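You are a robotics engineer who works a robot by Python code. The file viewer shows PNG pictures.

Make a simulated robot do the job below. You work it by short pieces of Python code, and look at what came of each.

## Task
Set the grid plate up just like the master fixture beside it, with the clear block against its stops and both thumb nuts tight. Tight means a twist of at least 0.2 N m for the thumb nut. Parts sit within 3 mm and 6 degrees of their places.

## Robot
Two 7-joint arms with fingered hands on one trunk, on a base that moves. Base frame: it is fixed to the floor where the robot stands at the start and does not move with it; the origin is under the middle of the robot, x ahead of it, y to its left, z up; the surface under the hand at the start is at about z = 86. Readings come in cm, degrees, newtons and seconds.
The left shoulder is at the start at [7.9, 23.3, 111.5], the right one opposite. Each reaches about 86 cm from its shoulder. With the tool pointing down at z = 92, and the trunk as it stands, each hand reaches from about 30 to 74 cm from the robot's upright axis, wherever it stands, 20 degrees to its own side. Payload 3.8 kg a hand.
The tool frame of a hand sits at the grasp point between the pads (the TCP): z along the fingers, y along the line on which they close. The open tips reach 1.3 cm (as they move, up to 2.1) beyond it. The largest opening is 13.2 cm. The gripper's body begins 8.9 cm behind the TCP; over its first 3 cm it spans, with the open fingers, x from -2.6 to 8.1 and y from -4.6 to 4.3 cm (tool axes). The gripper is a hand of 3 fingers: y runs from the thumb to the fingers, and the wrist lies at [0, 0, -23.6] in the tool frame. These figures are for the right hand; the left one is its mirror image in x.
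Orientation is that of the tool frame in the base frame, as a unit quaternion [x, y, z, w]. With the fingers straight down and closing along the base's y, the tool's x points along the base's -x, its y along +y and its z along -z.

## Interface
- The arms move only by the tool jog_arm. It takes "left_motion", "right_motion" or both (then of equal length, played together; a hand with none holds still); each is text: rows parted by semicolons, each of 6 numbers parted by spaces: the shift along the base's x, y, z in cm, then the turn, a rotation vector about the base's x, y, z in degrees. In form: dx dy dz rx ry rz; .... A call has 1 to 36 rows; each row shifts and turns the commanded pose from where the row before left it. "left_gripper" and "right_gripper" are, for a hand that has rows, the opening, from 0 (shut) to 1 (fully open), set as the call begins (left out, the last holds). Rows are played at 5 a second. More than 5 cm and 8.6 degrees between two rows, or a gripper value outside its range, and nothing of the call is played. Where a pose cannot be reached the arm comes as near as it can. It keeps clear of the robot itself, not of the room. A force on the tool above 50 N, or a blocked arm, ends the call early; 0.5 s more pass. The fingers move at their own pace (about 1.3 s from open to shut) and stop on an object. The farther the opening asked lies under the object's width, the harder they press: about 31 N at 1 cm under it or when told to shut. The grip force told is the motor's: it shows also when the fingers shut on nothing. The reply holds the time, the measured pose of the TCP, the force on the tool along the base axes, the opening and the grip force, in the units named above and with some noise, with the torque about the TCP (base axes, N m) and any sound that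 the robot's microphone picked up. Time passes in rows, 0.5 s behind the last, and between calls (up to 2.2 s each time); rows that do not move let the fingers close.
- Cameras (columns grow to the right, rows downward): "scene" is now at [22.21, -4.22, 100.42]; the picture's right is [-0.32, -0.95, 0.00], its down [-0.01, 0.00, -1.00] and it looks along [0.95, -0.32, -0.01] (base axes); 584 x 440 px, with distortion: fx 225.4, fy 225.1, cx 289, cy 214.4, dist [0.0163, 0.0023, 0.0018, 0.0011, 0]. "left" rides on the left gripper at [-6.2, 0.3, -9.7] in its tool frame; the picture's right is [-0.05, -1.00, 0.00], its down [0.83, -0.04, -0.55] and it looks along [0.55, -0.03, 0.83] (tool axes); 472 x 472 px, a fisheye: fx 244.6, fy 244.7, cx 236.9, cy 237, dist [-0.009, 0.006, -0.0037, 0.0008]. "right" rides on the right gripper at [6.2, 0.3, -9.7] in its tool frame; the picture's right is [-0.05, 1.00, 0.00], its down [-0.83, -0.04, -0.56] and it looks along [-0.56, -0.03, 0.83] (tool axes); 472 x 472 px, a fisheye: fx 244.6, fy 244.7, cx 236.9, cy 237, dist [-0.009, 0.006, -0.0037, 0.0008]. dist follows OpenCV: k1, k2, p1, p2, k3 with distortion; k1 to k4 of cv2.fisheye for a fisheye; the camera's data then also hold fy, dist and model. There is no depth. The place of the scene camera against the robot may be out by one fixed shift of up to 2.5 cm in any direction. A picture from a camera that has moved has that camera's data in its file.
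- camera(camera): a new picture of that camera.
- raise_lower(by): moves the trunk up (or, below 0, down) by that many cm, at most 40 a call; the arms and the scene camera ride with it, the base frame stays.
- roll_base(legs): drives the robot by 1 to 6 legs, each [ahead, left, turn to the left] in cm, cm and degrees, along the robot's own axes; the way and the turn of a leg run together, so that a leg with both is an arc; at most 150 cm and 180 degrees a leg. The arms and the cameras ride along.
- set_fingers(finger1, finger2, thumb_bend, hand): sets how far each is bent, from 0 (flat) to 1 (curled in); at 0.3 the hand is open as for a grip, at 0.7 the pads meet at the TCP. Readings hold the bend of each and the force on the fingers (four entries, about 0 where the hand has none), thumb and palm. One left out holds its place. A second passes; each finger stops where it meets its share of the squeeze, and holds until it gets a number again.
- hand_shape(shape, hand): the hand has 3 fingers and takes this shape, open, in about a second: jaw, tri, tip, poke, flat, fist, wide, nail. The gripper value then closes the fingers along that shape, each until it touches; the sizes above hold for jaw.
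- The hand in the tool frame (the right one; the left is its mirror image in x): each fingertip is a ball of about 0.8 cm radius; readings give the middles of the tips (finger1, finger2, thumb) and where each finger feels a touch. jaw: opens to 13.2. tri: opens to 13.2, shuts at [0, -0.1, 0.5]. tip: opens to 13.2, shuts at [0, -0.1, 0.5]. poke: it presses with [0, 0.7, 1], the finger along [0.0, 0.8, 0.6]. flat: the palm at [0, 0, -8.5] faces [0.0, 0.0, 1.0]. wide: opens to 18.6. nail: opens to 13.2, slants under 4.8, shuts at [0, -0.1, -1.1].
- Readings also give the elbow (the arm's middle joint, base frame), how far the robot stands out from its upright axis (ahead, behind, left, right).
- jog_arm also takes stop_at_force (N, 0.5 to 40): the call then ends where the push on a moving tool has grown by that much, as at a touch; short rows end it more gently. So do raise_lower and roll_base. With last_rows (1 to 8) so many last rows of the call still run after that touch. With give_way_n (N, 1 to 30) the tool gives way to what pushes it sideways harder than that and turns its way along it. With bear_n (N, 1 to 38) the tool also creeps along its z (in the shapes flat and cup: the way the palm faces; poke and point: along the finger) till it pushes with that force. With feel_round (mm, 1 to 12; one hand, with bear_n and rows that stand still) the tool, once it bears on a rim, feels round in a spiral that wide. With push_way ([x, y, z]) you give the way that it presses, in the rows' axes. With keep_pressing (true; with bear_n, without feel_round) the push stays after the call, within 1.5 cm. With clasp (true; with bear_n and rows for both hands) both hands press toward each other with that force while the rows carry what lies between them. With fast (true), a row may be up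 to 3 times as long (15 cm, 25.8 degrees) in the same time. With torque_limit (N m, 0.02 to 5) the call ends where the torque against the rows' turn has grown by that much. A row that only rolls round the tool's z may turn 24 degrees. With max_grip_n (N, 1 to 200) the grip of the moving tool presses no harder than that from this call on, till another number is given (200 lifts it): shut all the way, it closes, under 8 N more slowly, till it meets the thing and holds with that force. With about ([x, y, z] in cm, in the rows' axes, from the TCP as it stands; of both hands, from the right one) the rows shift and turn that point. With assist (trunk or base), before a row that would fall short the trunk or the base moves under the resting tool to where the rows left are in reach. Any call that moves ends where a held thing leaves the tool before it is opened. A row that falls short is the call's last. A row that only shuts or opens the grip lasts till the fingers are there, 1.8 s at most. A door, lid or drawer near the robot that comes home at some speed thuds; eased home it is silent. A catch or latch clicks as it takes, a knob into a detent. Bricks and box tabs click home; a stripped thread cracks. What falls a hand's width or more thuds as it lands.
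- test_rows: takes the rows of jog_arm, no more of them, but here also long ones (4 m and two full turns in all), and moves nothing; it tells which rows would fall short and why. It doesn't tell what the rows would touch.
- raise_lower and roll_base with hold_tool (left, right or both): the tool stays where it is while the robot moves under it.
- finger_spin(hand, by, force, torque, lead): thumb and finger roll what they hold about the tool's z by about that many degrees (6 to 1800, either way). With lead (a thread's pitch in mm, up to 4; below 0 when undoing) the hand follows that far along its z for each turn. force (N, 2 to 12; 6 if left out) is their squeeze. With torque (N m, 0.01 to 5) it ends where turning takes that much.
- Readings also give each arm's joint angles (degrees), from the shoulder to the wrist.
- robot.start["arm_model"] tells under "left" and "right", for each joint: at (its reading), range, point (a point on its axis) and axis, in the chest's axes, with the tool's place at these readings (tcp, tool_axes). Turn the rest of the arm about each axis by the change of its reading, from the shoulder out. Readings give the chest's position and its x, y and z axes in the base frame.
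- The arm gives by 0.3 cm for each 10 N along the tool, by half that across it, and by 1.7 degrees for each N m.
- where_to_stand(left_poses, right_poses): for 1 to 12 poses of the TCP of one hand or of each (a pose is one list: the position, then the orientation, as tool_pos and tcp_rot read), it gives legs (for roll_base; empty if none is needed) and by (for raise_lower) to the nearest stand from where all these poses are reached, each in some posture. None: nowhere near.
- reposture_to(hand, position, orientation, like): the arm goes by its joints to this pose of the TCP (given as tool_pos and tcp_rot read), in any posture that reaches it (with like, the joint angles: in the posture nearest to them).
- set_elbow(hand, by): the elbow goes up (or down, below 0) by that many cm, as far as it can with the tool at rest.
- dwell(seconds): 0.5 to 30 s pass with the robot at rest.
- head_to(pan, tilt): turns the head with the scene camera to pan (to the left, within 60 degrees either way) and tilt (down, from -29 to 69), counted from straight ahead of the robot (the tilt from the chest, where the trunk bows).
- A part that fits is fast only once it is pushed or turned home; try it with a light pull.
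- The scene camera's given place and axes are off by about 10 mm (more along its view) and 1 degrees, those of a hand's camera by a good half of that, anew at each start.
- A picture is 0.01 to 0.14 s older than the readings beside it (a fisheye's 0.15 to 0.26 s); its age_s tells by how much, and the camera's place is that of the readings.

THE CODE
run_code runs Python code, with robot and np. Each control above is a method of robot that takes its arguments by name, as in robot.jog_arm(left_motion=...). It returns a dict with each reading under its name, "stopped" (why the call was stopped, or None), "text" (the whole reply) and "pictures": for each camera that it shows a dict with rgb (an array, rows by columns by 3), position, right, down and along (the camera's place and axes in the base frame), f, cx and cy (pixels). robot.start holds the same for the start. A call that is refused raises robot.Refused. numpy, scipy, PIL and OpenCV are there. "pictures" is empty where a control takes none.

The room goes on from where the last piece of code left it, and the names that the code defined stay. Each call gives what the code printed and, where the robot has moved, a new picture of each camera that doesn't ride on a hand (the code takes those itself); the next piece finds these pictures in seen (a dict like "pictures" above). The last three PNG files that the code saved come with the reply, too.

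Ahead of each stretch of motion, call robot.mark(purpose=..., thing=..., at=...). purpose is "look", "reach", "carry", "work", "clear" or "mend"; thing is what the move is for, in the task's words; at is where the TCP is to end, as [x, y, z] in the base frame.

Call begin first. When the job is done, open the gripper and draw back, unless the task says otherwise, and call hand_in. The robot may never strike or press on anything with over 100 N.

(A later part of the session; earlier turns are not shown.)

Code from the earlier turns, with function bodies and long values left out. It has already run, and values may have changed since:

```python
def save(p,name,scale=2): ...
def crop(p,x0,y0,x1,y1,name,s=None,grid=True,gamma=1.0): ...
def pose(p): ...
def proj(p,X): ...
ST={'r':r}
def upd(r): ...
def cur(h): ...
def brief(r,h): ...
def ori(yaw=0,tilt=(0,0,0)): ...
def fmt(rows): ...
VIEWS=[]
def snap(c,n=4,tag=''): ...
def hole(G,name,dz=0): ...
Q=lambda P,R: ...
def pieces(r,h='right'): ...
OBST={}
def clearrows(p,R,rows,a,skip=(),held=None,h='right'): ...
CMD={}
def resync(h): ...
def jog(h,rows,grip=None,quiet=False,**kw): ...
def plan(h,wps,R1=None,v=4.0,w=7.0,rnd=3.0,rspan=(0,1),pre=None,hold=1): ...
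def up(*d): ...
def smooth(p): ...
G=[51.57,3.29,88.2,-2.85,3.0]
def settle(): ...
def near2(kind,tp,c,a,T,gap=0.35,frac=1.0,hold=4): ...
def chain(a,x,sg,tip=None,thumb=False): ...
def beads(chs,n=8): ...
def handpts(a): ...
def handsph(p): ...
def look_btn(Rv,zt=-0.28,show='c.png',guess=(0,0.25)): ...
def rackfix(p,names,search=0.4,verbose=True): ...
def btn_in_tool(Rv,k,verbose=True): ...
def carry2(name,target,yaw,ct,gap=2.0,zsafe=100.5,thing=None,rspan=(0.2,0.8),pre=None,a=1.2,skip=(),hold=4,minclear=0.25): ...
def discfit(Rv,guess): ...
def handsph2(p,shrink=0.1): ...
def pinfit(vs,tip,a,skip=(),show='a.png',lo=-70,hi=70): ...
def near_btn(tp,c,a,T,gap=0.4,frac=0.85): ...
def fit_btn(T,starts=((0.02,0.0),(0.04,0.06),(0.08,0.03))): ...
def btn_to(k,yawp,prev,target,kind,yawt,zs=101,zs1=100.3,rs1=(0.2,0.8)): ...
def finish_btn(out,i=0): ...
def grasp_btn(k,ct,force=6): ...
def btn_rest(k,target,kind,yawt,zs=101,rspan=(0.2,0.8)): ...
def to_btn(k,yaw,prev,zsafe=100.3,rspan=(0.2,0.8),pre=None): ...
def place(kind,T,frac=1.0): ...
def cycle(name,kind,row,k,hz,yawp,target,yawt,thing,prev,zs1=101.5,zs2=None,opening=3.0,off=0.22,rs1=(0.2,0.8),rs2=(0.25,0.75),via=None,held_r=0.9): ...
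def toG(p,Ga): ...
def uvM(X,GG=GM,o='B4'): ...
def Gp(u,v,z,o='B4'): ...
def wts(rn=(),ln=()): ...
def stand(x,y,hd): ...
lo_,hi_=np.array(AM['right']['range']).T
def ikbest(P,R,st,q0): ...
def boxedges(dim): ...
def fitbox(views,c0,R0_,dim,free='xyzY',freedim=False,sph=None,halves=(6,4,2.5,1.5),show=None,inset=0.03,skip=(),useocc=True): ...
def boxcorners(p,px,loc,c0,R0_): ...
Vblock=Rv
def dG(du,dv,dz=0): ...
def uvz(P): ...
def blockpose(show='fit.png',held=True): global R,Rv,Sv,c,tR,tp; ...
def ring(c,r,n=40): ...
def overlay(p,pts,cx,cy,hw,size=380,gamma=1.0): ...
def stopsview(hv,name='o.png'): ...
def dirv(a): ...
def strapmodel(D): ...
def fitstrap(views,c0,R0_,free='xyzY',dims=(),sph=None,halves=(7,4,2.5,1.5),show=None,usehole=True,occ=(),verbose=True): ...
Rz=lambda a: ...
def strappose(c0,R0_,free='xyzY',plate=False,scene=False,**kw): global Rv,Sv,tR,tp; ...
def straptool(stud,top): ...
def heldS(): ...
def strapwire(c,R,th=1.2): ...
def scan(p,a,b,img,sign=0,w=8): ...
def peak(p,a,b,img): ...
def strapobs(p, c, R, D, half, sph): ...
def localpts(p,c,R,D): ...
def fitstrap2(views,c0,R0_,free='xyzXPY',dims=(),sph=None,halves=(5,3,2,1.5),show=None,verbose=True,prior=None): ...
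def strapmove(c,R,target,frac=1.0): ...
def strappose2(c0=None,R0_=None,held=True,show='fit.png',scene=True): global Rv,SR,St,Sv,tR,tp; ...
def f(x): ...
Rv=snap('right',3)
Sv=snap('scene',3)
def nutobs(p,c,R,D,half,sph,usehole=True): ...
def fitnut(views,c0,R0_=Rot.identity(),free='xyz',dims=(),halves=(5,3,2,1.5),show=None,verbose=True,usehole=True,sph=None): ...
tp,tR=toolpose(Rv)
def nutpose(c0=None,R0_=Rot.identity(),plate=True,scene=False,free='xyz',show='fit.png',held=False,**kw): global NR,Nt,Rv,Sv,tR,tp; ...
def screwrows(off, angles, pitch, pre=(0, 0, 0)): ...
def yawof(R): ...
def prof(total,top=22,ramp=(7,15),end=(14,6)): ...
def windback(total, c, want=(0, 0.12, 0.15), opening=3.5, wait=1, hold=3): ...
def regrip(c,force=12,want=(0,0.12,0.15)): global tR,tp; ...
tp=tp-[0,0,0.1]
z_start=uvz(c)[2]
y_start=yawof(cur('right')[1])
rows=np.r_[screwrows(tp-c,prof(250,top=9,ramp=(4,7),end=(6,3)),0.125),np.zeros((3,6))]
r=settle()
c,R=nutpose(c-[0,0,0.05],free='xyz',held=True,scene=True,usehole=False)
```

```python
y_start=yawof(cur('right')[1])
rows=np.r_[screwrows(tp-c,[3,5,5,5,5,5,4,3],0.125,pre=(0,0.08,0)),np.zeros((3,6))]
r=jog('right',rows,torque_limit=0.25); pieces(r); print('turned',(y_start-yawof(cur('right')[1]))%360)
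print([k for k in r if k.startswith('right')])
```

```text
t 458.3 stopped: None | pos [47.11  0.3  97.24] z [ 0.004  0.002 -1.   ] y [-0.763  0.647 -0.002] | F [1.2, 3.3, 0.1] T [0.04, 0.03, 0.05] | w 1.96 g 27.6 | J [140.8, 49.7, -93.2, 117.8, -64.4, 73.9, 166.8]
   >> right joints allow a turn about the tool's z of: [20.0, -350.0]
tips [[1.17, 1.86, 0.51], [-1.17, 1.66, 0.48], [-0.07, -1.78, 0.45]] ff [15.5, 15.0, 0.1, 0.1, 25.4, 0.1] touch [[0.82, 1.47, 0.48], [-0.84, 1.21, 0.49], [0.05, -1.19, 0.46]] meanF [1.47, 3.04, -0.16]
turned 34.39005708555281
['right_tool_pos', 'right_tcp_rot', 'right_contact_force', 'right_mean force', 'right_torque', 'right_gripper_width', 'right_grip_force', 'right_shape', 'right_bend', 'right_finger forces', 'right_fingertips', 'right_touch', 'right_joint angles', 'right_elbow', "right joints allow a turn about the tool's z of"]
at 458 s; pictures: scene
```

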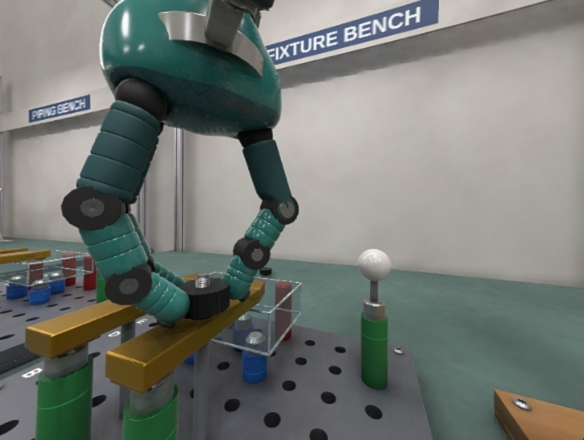

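```python
c,R=nutpose(c,free='xyz',held=True,scene=True,usehole=False,show=None)
def windback(total,c,want=(0,0.12,0.15),opening=3.5,wait=1,hold=3):
    y1=yawof(tR)+total; R1=ori(y1); end=c-R1.apply(want)
    ang=-np.array(prof(total)); rows=screwrows(tp-c,ang,0); d=end-(tp+rows[:,:3].sum(0))
    rows[:,:2]+=d[:2]/len(rows); w=np.zeros((wait,6))
    if d[2]>0: rows[0,2]+=d[2]
    else: rows[:,2]+=d[2]/len(rows)
    rows=np.r_[w,rows,np.zeros((hold,6))]; print('shift',d)
    return jog('right',rows,grip=opening/13.2)
r=windback(290,c,want=(0,0.1,0.3),hold=3); pieces(r)
c,R=nutpose(c,free='xyz',held=True,scene=True,usehole=False)
crop(Sv,100,250,310,400,'c.png',s=6,gamma=0.7)
```

```text
right holes 22 rms 0.10
scene holes 9 rms 0.20
nut [46.928  0.538 97.231] tilt [0. 0.] {} n [51, 48] e 0.29
tool [47.04   0.501 97.332] nut top in tool [0.044 0.11  0.1  ] axis in tool [-0.026 -0.128] uvz [ 0.001 -5.979  9.031]
shift [-0.038  0.024  0.2  ]
t 463.3 stopped: None | pos [46.93  0.23 97.66] z [-0.003 -0.006 -1.   ] y [ 0.344  0.939 -0.006] | F [0.8, -0.2, -0.2] T [0.03, -0.01, 0.02] | w 3.52 g 0.1 | J [114.1, 44.0, -62.0, 117.1, -77.2, 98.9, -114.7]
   >> right joints allow a turn about the tool's z of: [310.0, -60.0]
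tips [[1.2, 2.48, 0.54], [-1.23, 2.6, 0.5], [-0.01, -2.57, 0.4]] ff [0.1, 0.1, 0.0, 0.1, 0.0, 0.1] touch None meanF [-0.11, -0.26, 0.02]
right holes 21 rms 0.09
scene holes 9 rms 0.07
nut [46.94   0.533 97.186] tilt [0. 0.] {} n [81, 59] e 0.20
tool [46.859  0.376 97.645] nut top in tool [-0.023  0.177  0.459] axis in tool [ 0.129 -0.19 ] uvz [ 0.013 -5.984  8.986]
at 463 s; pictures: scene, fit.png, c.png
```

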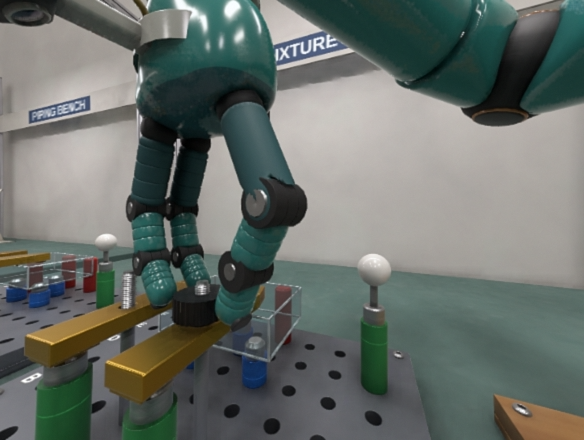

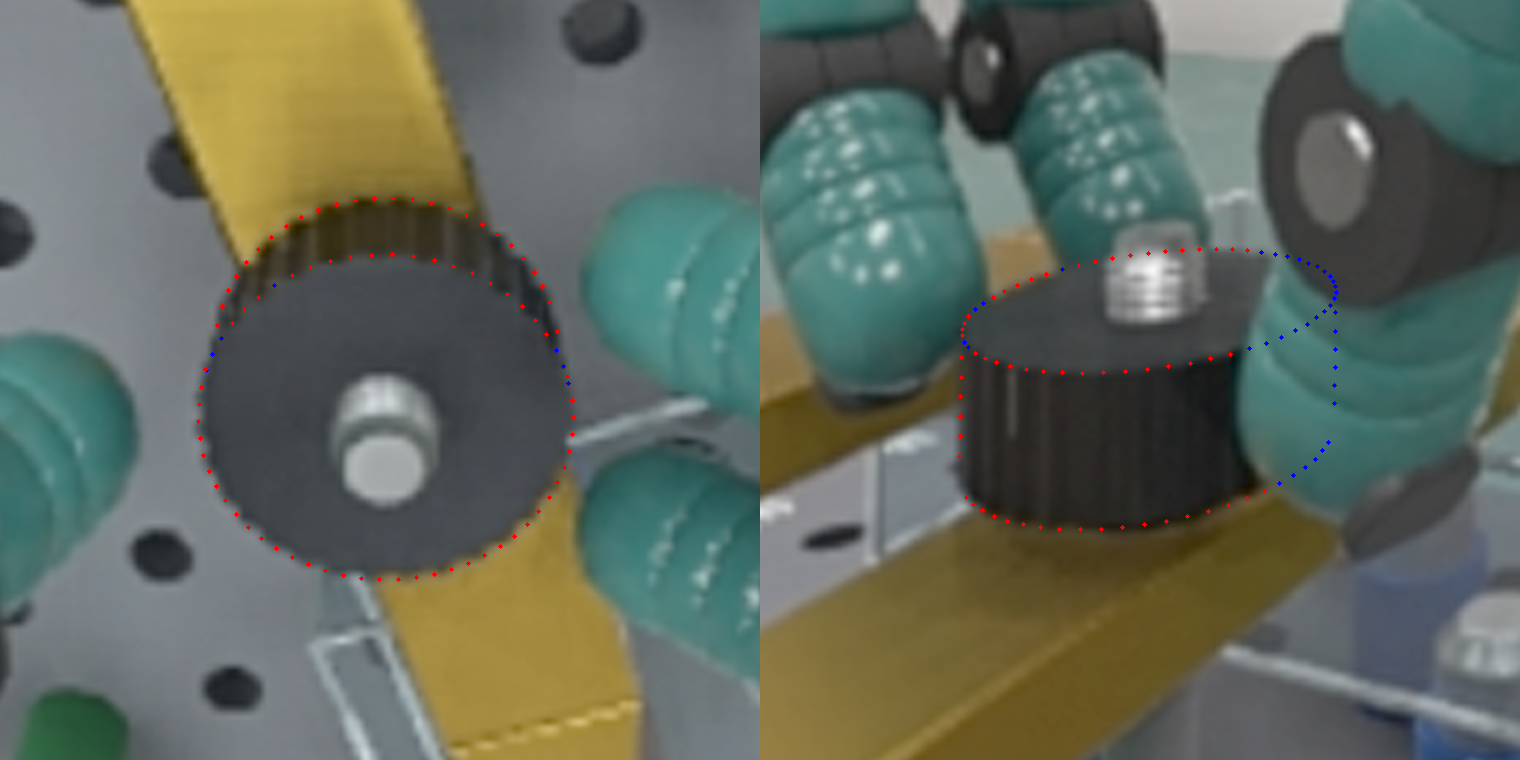

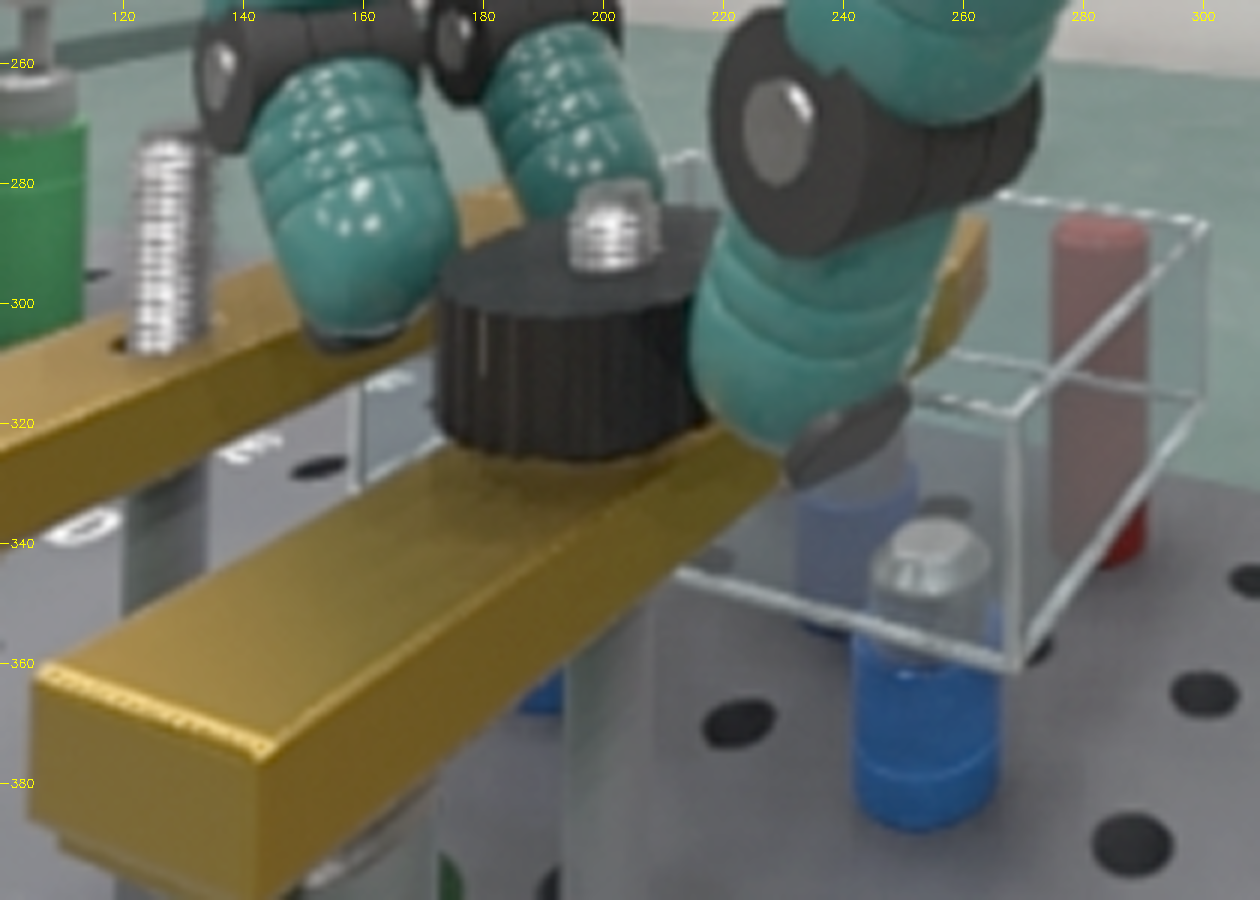

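```python
r=regrip(c,force=28,want=(0,0.1,0.22)); pieces(r); z_start=uvz(c)[2]; y_start=yawof(cur('right')[1])
rows=np.r_[screwrows(tp-c,prof(255,top=9,ramp=(4,7),end=(6,3)),0.07),np.zeros((3,6))]; print(len(rows))
r=jog('right',rows,torque_limit=0.25); pieces(r); print('turned',(y_start-yawof(cur('right')[1]))%360)
r=settle(); brief(r,'right'); pieces(r)
c,R=nutpose(c-[0,0,0.03],free='xyz',held=True,scene=True,usehole=False); print('sank',z_start-uvz(c)[2]); save(Rv,'r.png',2)
```

```text
t 464.6 stopped: None | pos [46.93  0.27 97.27] z [ 0.004 -0.001 -1.   ] y [0.348 0.937 0.001] | F [0.0, -1.2, -0.8] T [0.03, 0.03, -0.11] | w 2.14 g 28.1 | J [114.0, 44.0, -62.4, 117.4, -77.9, 98.9, -114.5]
   >> right joints allow a turn about the tool's z of: [310.0, -60.0]
tips [[1.2, 1.72, 0.51], [-1.24, 1.65, 0.41], [-0.02, -1.79, 0.31]] ff [13.9, 11.6, 0.0, 0.1, 24.0, 0.0] touch [[0.93, 1.31, 0.47], [-0.69, 1.46, 0.4], [-0.08, -1.31, 0.34]] meanF [0.2, 0.27, 0.55]
34
t 467.0 stopped: stopped in row 8 (right hand): the torque grew by the amount asked; the commanded pose is now the measured one | pos [46.75  0.44 97.37] z [ 0.002 -0.001 -1.   ] y [0.955 0.296 0.001] | F [0.6, -0.6, 0.8] T [-0.03, -0.02, 0.04] | w 2.06 g 28.0 | J [119.3, 45.7, -67.1, 117.3, -75.1, 94.6, -62.9]
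   >> right joints allow a turn about the tool's z of: [260.0, -110.0]
   >> stopped in row 8 (right hand): the torque grew by the amount asked; the commanded pose is now the measured one
tips [[1.18, 1.58, 0.46], [-1.26, 1.55, 0.46], [-0.02, -1.79, 0.31]] ff [17.3, 15.4, 0.0, 0.1, 26.2, 0.0] touch [[0.8, 1.19, 0.57], [-0.89, 1.3, 0.46], [0.05, -1.21, 0.27]] meanF None
turned 52.359749075092054
t 467.5 stopped: None | pos [46.75  0.44 97.36] z [ 0.002 -0.001 -1.   ] y [0.955 0.296 0.001] | F [-0.7, -0.8, 0.3] T [0.01, -0.01, 0.04] | w 2.06 g 27.7 | J [119.3, 45.7, -67.1, 117.3, -75.0, 94.6, -62.9]
tips [[1.18, 1.58, 0.46], [-1.26, 1.55, 0.46], [-0.02, -1.79, 0.31]] ff [17.5, 15.4, 0.0, 0.1, 26.0, 0.1] touch [[0.76, 1.18, 0.52], [-0.78, 1.22, 0.42], [0.0, -1.11, 0.3]] meanF [-0.48, -0.3, 0.35]
right holes 21 rms 0.09
scene holes 9 rms 0.06
nut [46.952  0.513 97.202] tilt [0. 0.] {} n [33, 29] e 0.29
tool [46.881  0.495 97.39 ] nut top in tool [-0.004  0.073  0.188] axis in tool [ 0.043 -0.012] uvz [ 0.025 -6.003  9.002]
sank -0.016767116522984793
at 468 s; pictures: scene, fit.png, r.png
```

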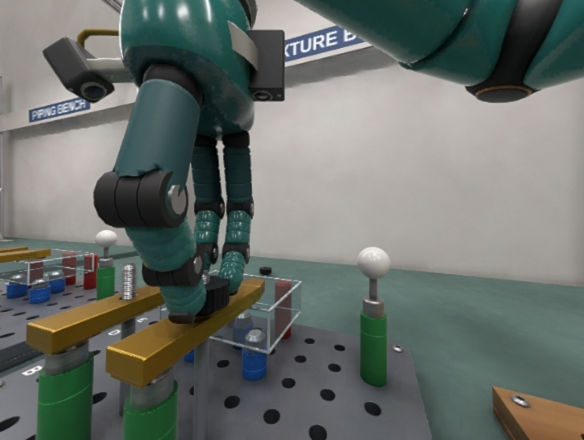

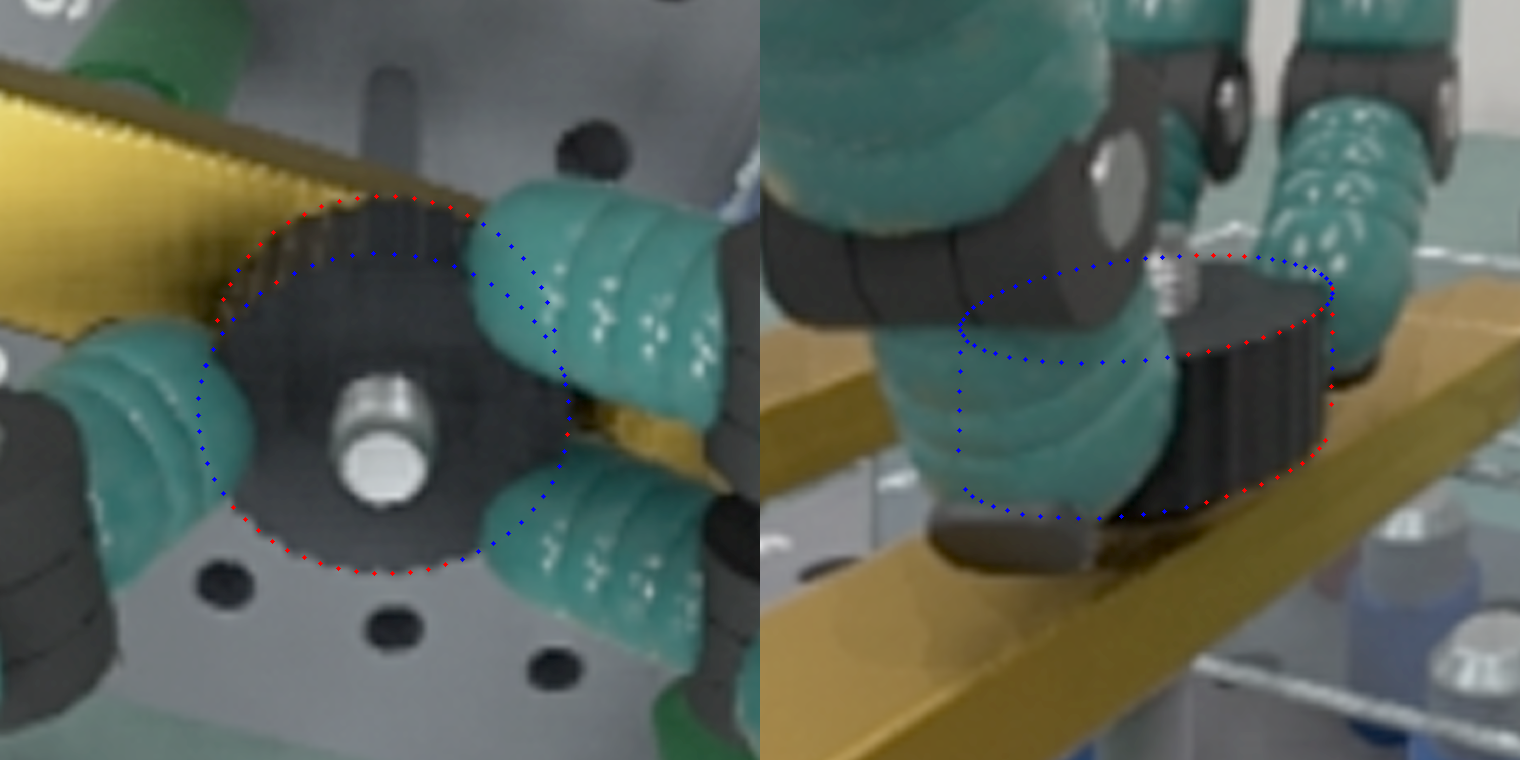

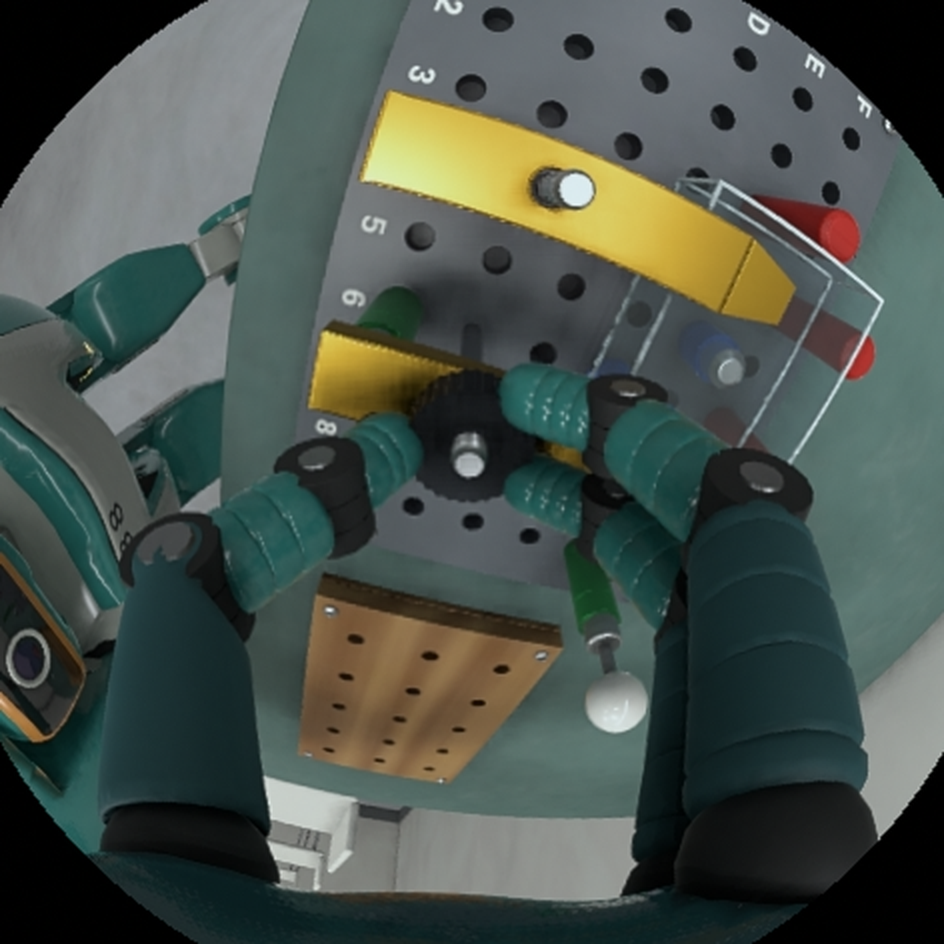

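```python
y_start=yawof(cur('right')[1])
rows=np.r_[screwrows(tp-c,[2]*7,0.0),np.zeros((2,6))]
r=jog('right',rows,torque_limit=0.33); pieces(r); print('turned',(y_start-yawof(cur('right')[1]))%360)
```

```text
t 470.2 stopped: None | pos [46.75  0.49 97.35] z [ 0.001 -0.001 -1.   ] y [0.998 0.071 0.001] | F [-3.4, 1.7, 0.6] T [0.01, -0.03, 0.27] | w 2.06 g 28.4 | J [120.0, 46.0, -68.0, 117.1, -74.7, 93.8, -50.0]
   >> right joints allow a turn about the tool's z of: [250.0, -120.0]
tips [[1.17, 1.49, 0.52], [-1.26, 1.55, 0.46], [-0.02, -1.79, 0.31]] ff [19.8, 13.4, 0.0, 0.0, 28.1, 0.0] touch [[0.77, 1.28, 0.51], [-0.86, 1.3, 0.39], [0.05, -1.32, 0.26]] meanF [-3.1, 1.63, -0.08]
turned 13.195514848865173
at 470 s; pictures: scene
```

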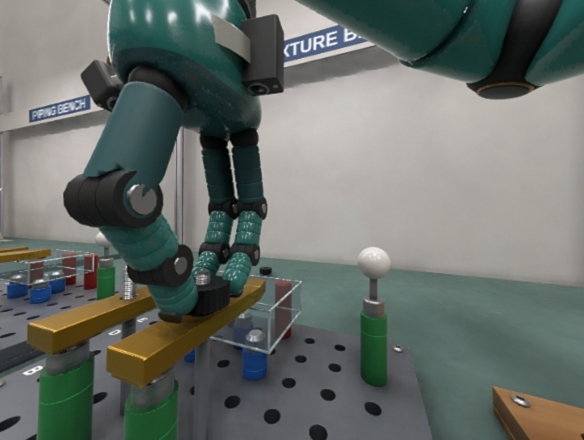

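```python
y_start=yawof(cur('right')[1]); Va=snap('right',3)
rows=np.r_[screwrows(tp-c,[2]*6,0.0,pre=(-0.03,0.02,0)),np.zeros((2,6))]
r=jog('right',rows,torque_limit=0.2); pieces(r); print('turned',(y_start-yawof(cur('right')[1]))%360)
c,R=nutpose(c,free='xyz',held=True,scene=True,usehole=False); save(Rv,'r.png',2)
```

```text
t 471.9 stopped: None | pos [46.76  0.54 97.46] z [ 0.004  0.001 -1.   ] y [ 0.989 -0.145  0.004] | F [0.8, 3.4, 0.8] T [0.02, -0.03, 0.35] | w 2.06 g 28.4 | J [120.8, 46.1, -68.8, 117.3, -74.6, 93.1, -37.6]
   >> right joints allow a turn about the tool's z of: [240.0, -130.0]
tips [[1.17, 1.49, 0.52], [-1.18, 1.72, 0.49], [-0.02, -1.79, 0.31]] ff [20.9, 14.1, 0.0, 0.0, 25.8, 0.0] touch [[0.8, 1.16, 0.54], [-0.87, 1.27, 0.47], [0.07, -1.2, 0.36]] meanF [0.61, 2.58, -0.55]
turned 12.40073746312413
right holes 17 rms 0.09
scene holes 9 rms 0.08
nut [46.952  0.496 97.176] tilt [0. 0.] {} n [40, 36] e 0.28
tool [46.856  0.61  97.4  ] nut top in tool [-0.101  0.11   0.225] axis in tool [0.175 0.159] uvz [ 0.027 -6.021  8.976]
at 472 s; pictures: scene, fit.png, r.png
```

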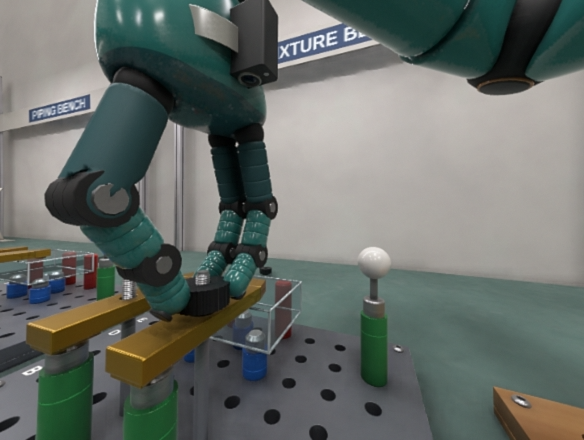

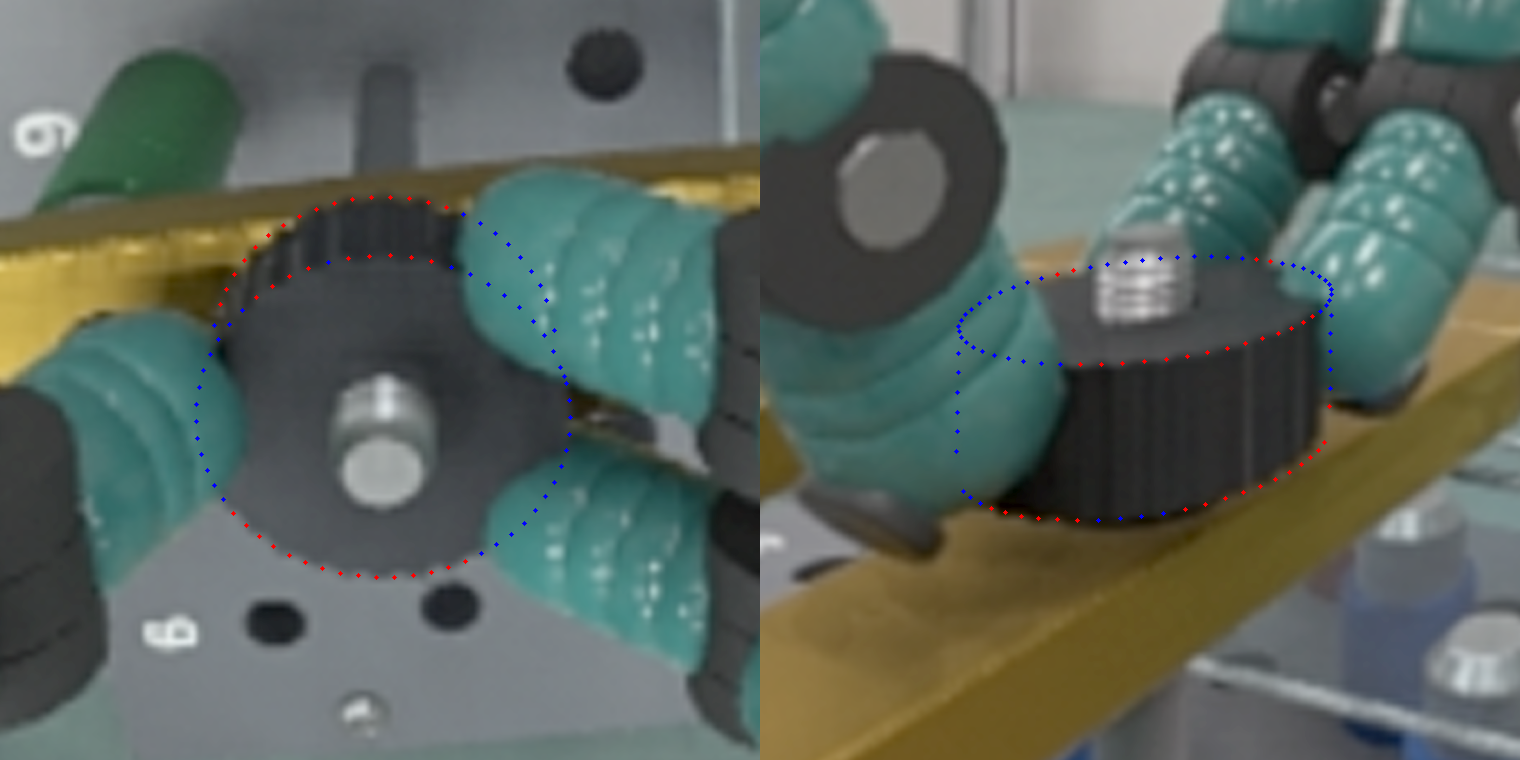

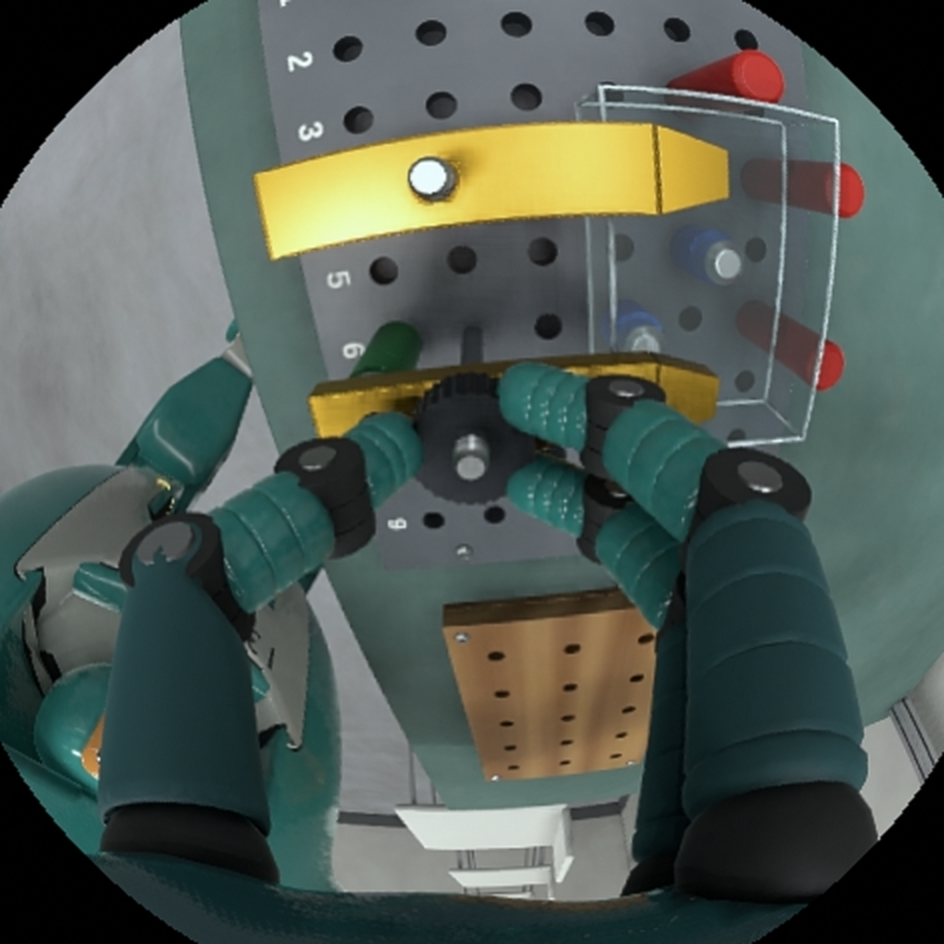

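```python
cN6=c
V456=[v for v in VIEWS if v['cam']=='right'][-7:]
for v in V456: print(np.round(v['position'],1),proj(v,np.array([[87.1,14.3,87.6]])))
c2,R2_,D=fitnut([Vblock,VIEWS[136]],np.array([87.1,14.3,87.55]),free='xy',halves=(3,2,1.5),usehole=False)
vv=[v for v in V456 if 5<proj(v,np.array([[87.1,14.3,87.6]]))[0,0]<60]
for v in vv: fitnut([v],c2,free='xy',halves=(3,2,1.5),usehole=False)
print(robot.where_to_stand(right_poses=[Q([87.1,14.3,87.7],ori(200)),Q([87.1,14.3,93],ori(200)),Q(hole(G,'B4',9.2),ori(200)),Q(hole(G,'B4',13),ori(200))]))
```

```text
[ 41.4   3.6 107.1] [[399.409 337.11 ]]
[ 46.2  -5.7 106.8] [[ 19.355 291.958]]
[ 42.9  -4.2 107. ] [[130.811 364.901]]
[ 41.2   2.8 107.2] [[384.449 347.087]]
[ 45.3   6.5 107.1] [[519.804 183.67 ]]
[ 46.8   6.8 107. ] [[527.843 118.511]]
[ 48.1   6.7 107.1] [[524.924  60.845]]
nut [87.117 14.427 87.55 ] tilt [0. 0.] {} n [77, 85] e 0.32
nut [87.194 14.375 87.55 ] tilt [0. 0.] {} n [79] e 0.12
{'stopped': None, 'text': 'legs: [[7.5, 7.5, 0.0], [0.0, 0.0, 30.0]]\nby: 0.0', 'legs': [[7.5, 7.5, 0.0], [0.0, 0.0, 30.0]], 'by': 0.0, 'pictures': {}}
at 472 s; pictures: scene
```

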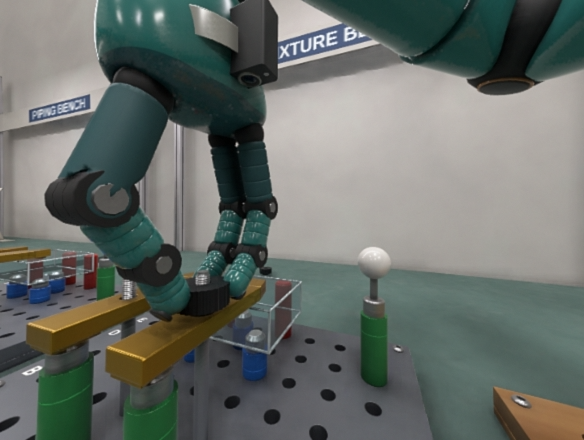

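```python
N2=np.array([87.17,14.38,87.57])
print(lo_,hi_)
q0=np.array([110,40,-72,60,-85,90,0.])
for st in [(17,-16,50),(17,-15,52),(17,-14,54),(17,-13,56),(17.4,-9.4,65),(16.5,-14,56)]:
    out=[]
    for P,yaw in [([87.17,14.38,87.7],200),([87.17,14.38,95],200),(hole(G,'B4',9.2),200),(hole(G,'B4',13),350)]:
        q,e=ikbest(np.array(P),ori(yaw),st,q0); out.append('%s e%.2f'%(np.round(q).astype(int),e))
    a=np.radians(st[2]); cam=np.array(st[:2])+Rz(st[2]-35).apply([36.4-15.52,-9.7+19.83,0])[:2]
    print(st,'cam',np.round(cam,1),'d B4 %.1f'%np.linalg.norm(cam-hole(G,'B4')[:2]),'az B4 %.0f'%np.degrees(np.arctan2(*(hole(G,'B4')[:2]-cam)[::-1])),'az nut %.0f'%np.degrees(np.arctan2(*(N2[:2]-cam)[::-1])));  print('   ',*out,sep='\n    ')
print(pose(Sv)[1],Sv['along'])
save(snap('left',1),'l.png',2)
```

```text
[ -66.  -23. -147.    2. -164. -115. -172.] [170. 147. 147. 144. 164. 115. 172.]
Traceback (most recent call last):
  File "code167", line 7, in <module>
    q,e=ikbest(np.array(P),ori(yaw),st,q0); out.append('%s e%.2f'%(np.round(q).astype(int),e))
        ~~~~~~^^^^^^^^^^^^^^^^^^^^^^^^^^^^
  File "code91", line 10, in ikbest
    s=least_squares(f,np.clip(q0,lo_+1,hi_-1),bounds=(lo_,hi_)); return s.x,np.linalg.norm(s.fun[:6])
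  File "code91", line 8, in f
    p,M=fk('right',q,st); mid=(lo_+hi_)/2
        ~~^^^^^^^^^^^^^^
  File "code11", line 10, in fk
    C=np.array(r['chest axes']).T; c=np.array(r['chest position'])
               ~^^^^^^^^^^^^^^
TypeError: tuple indices must be integers or slices, not str
at 472 s; pictures: none, as the robot has not moved
```

```python
for st in [(17,-16,50),(17,-15,52),(17,-14,54),(17,-13,56),(17.4,-9.4,65),(16.5,-14,56)]:
    out=[]
    for P,yaw in [([87.17,14.38,87.7],200),([87.17,14.38,95],200),(hole(G,'B4',9.2),200),(hole(G,'B4',13),350)]:
        q,e=ikbest(np.array(P),ori(yaw),stand(*st),q0); out.append('%s e%.2f'%(np.round(q).astype(int),e))
    a=np.radians(st[2]); cam=np.array(st[:2])+Rz(st[2]-35).apply([36.4-15.52,-9.7+19.83,0])[:2]
    print(st,'cam',np.round(cam,1),'d B4 %.1f'%np.linalg.norm(cam-hole(G,'B4')[:2]),'az B4 %.0f'%np.degrees(np.arctan2(*(hole(G,'B4')[:2]-cam)[::-1])),'az nut %.0f'%np.degrees(np.arctan2(*(N2[:2]-cam)[::-1])));  print('   ',*out,sep='\n    ')
print(pose(Sv)[1],Sv['along'])
save(snap('left',1),'l.png',2)
```

```text
(17, -16, 50) cam [34.5 -0.8] d B4 14.6 az B4 30 az nut 16
   
    [106  51 -74  36 -87  90 -52] e0.00
    [113  51 -74  32 -87  97 -54] e0.00
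    [114  59 -62 127 -73  96  35] e0.00
    [ 118   59  -60  124  -68   99 -115] e0.00
(17, -15, 52) cam [34.   0.8] d B4 14.4 az B4 23 az nut 14
   
    [103  59 -74  46 -87  89 -48] e0.00
    [111  59 -74  43 -86  97 -49] e0.00
    [113  63 -61 130 -72  96  37] e0.00
    [ 117   63  -58  127  -67   99 -114] e0.00
(17, -14, 54) cam [33.4  2.4] d B4 14.4 az B4 17 az nut 13
   
    [101  65 -73  53 -86  89 -45] e0.00
    [109  66 -73  50 -85  96 -46] e0.00
    [112  67 -60 134 -71  95  39] e0.00
    [ 116   67  -57  131  -65   98 -112] e0.00
(17, -13, 56) cam [32.9  3.9] d B4 14.6 az B4 10 az nut 11
   
    [ 99  71 -73  59 -84  88 -43] e0.00
    [107  72 -72  57 -84  96 -44] e0.00
    [112  71 -59 138 -69  94  40] e0.00
    [ 116   71  -56  134  -63   98 -110] e0.00
(17.4, -9.4, 65) cam [30.4  9.8] d B4 17.1 az B4 -11 az nut 5
   
    [ 93  95 -78  78 -77  80 -41] e0.00
    [100  96 -75  76 -77  91 -41] e0.00
    [ 83  68 -21 144 -61 115  54] e2.39
    [ 90  69 -19 144 -53 115 -92] e0.84
(16.5, -14, 56) cam [32.4  2.9] d B4 15.3 az B4 14 az nut 12
   
    [100  68 -73  54 -85  88 -45] e0.00
    [107  69 -73  52 -85  96 -46] e0.00
    [112  70 -60 135 -70  95  39] e0.00
    [ 115   70  -57  132  -64   98 -112] e0.00
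[ 36.253  -7.929 101.144] [ 0.951  0.31  -0.001]
at 472 s; pictures: l.png
```

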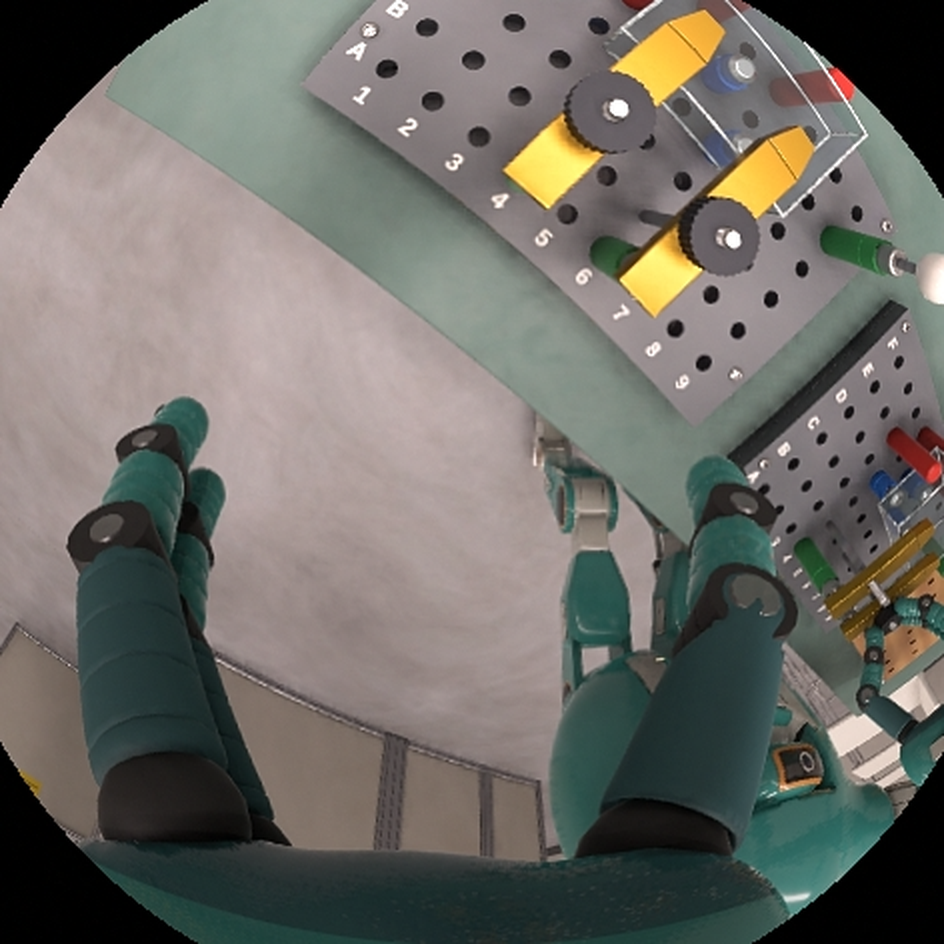

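```python
OBST['nutB6']=(hole(G,'B6'),1.5,97.2)
resync('right'); p0=CMD['right'][0]
robot.mark(purpose='clear',thing='thumb nut on B6',at=[float(x) for x in np.round(p0+[0,0,5],1)])
r=jog('right',up(0,0.1,0.6,1.3,1.6,1.1,0.4),grip=4.2/13.2); pieces(r)
bx,by,bh=ST['r']['robot x, y, heading']; tx,ty,th=17.0,-15.0,52.0
dth=np.radians(th-bh); dl=Rz(-bh).apply([tx-bx,ty-by,0])[:2]
V=np.array([[np.sin(dth),-(1-np.cos(dth))],[1-np.cos(dth),np.sin(dth)]])/dth; leg=np.linalg.solve(V,dl); print(leg,th-bh)
robot.mark(purpose='reach',thing='thumb nut for B4',at=[87.2,14.4,87.7])
r=upd(robot.roll_base(legs=[[round(float(leg[0]),2),round(float(leg[1]),2),round(float(th-bh),1)]])); brief(r,'right'); print(r['robot x, y, heading']); resync('right'); resync('left')
```

```text
t 474.5 stopped: None | pos [ 46.71   0.49 102.51] z [ 0.004  0.001 -1.   ] y [ 0.989 -0.151  0.004] | F [-1.0, 0.0, 0.2] T [0.02, -0.02, 0.0] | w 4.2 g 0.1 | J [126.2, 47.0, -65.7, 113.7, -68.0, 97.0, -38.7]
   >> right joints allow a turn about the tool's z of: [230.0, -140.0]
tips [[1.22, 2.88, 0.53], [-1.18, 2.87, 0.45], [-0.04, -2.98, 0.41]] ff [0.1, 0.0, 0.0, 0.0, 0.1, 0.0] touch None meanF None
[4.414 2.494] 17.0
t 476.2 stopped: None | pos [ 40.59  13.54 102.49] z [ 0.004  0.002 -1.   ] y [0.988 0.155 0.004] | F [-0.7, -0.2, -0.8] T [-0.04, 0.01, 0.01] | w 4.2 g 0.1 | J [126.2, 47.0, -65.7, 113.7, -68.1, 96.9, -38.7]
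[17.28, -14.69, 52.6]
at 476 s; pictures: scene
```

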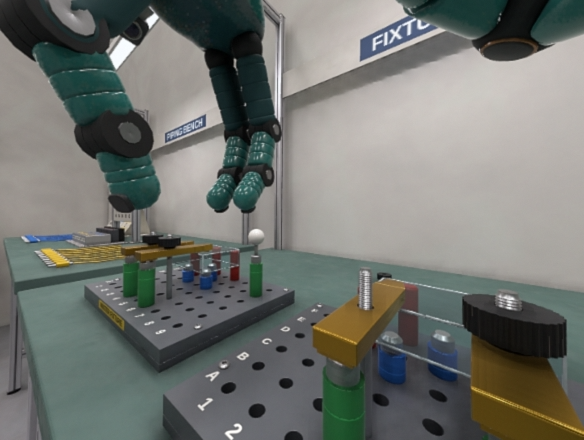

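```python
p0=CMD['right'][0]; hov=np.r_[N2[:2],90.8]
rows=plan('right',[np.array([62,14,101]),hov+[-2,0,3],hov],ori(275),v=4.2,w=4,rnd=4.0,rspan=(0.1,0.85),hold=5)
cl=clearrows(*CMD['right'],rows,3.0); print(len(rows),cl)
t=robot.test_rows(right_motion=fmt(np.r_[rows,up(-3.1)]))['text']; print(t)
if 'every row' in t:
    r=jog('right',rows); pieces(r)
    c,R=nutpose(N2,plate=False,halves=(10,6,3,1.5)); save(Rv,'r.png',2)
```

```text
19 (6.33, 'studB4', 1)
every row is in reach
right fingertips at the last pose, as now bent (base frame): [[90.0, 15.9, 87.1], [90.2, 13.5, 87.1], [84.2, 14.2, 87.3]]
t 480.1 stopped: None | pos [87.24 14.5  90.89] z [ 0.001 -0.001 -1.   ] y [0.996 0.092 0.001] | F [0.0, -0.2, 0.5] T [0.05, 0.0, 0.0] | w 4.2 g 0.2 | J [105.4, 59.4, -71.1, 45.1, -88.1, 93.2, -123.3]
   >> right joints allow a turn about the tool's z of: [290.0, -50.0]
tips [[1.22, 2.88, 0.53], [-1.18, 2.87, 0.45], [-0.04, -2.98, 0.41]] ff [0.1, 0.0, 0.1, 0.0, 0.0, 0.0] touch None meanF [-0.03, 0.13, -0.05]
nut [87.275 14.264 87.551] tilt [0. 0.] {} n [101] e 0.21
tool [87.24 14.5  90.89] nut top in tool [-0.233  0.008  3.339] axis in tool [-0.085  0.077] uvz [39.615  9.736 -0.649]
at 480 s; pictures: scene, fit.png, r.png
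```

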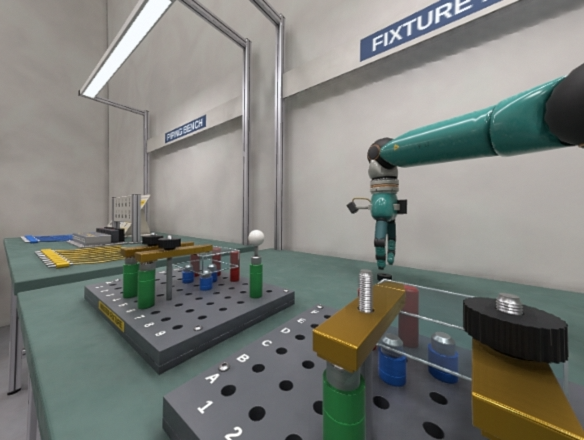

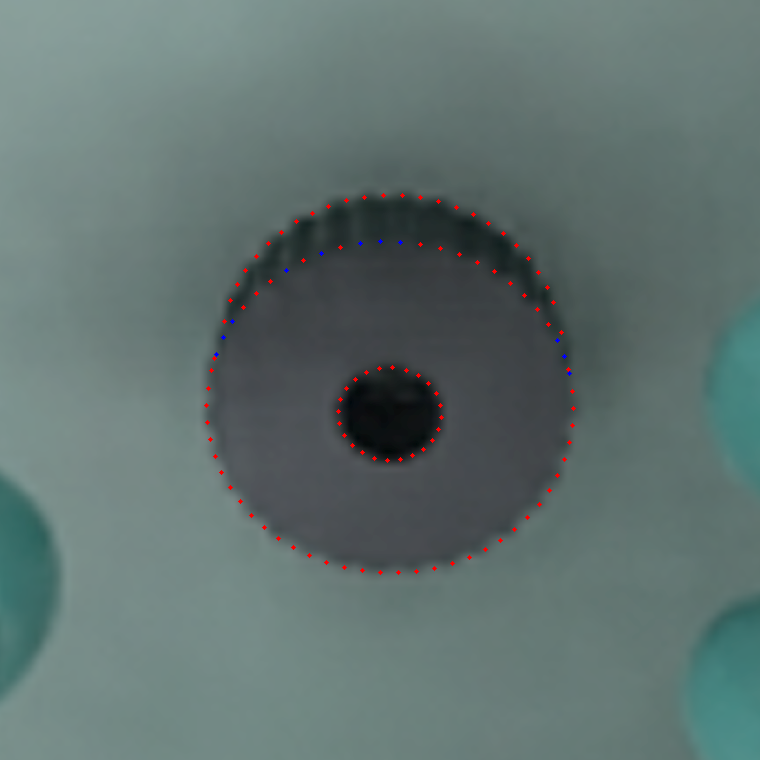

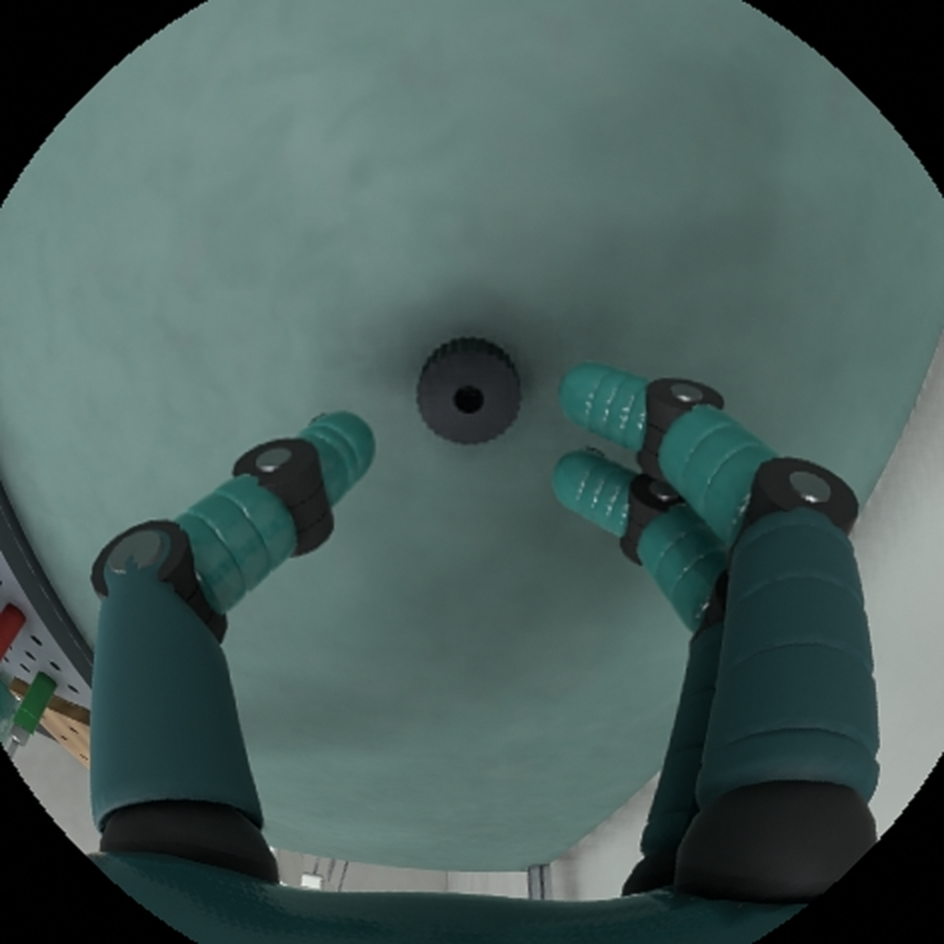

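```python
h=tR.inv().apply(c-tp); d=tR.apply([h[0],h[1]-0.1,0])+np.array([0,0,-(h[2]-0.25)]); print(d)
fz=np.array([0.1,0.2,0.24,0.2,0.14,0.08,0.04]); fx=np.array([0.4,0.4,0.2,0,0,0,0])
rows=np.r_[np.c_[fx*d[0],fx*d[1],fz*d[2],np.zeros((7,3))],np.zeros((3,6))]
r=jog('right',rows,stop_at_force=3); pieces(r)
c,R=nutpose(c,plate=False)
```

```text
[-0.07  -0.241 -3.089]
t 482.5 stopped: None | pos [86.95 14.26 87.63] z [ 0.001 -0.001 -1.   ] y [0.996 0.092 0.001] | F [-0.3, 0.2, 0.3] T [-0.01, -0.01, 0.01] | w 4.2 g 0.2 | J [101.9, 59.8, -71.1, 47.7, -88.1, 89.9, -122.0]
   >> right joints allow a turn about the tool's z of: [290.0, -50.0]
tips [[1.22, 2.88, 0.53], [-1.18, 2.87, 0.45], [-0.04, -2.98, 0.41]] ff [0.0, 0.0, 0.1, 0.0, 0.0, 0.1] touch None meanF [-0.01, 0.06, 0.07]
nut [87.212 14.288 87.546] tilt [0. 0.] {} n [102] e 0.33
tool [86.95 14.26 87.63] nut top in tool [0.004 0.263 0.085] axis in tool [-0.085  0.077] uvz [39.551  9.757 -0.654]
at 483 s; pictures: scene, fit.png
```

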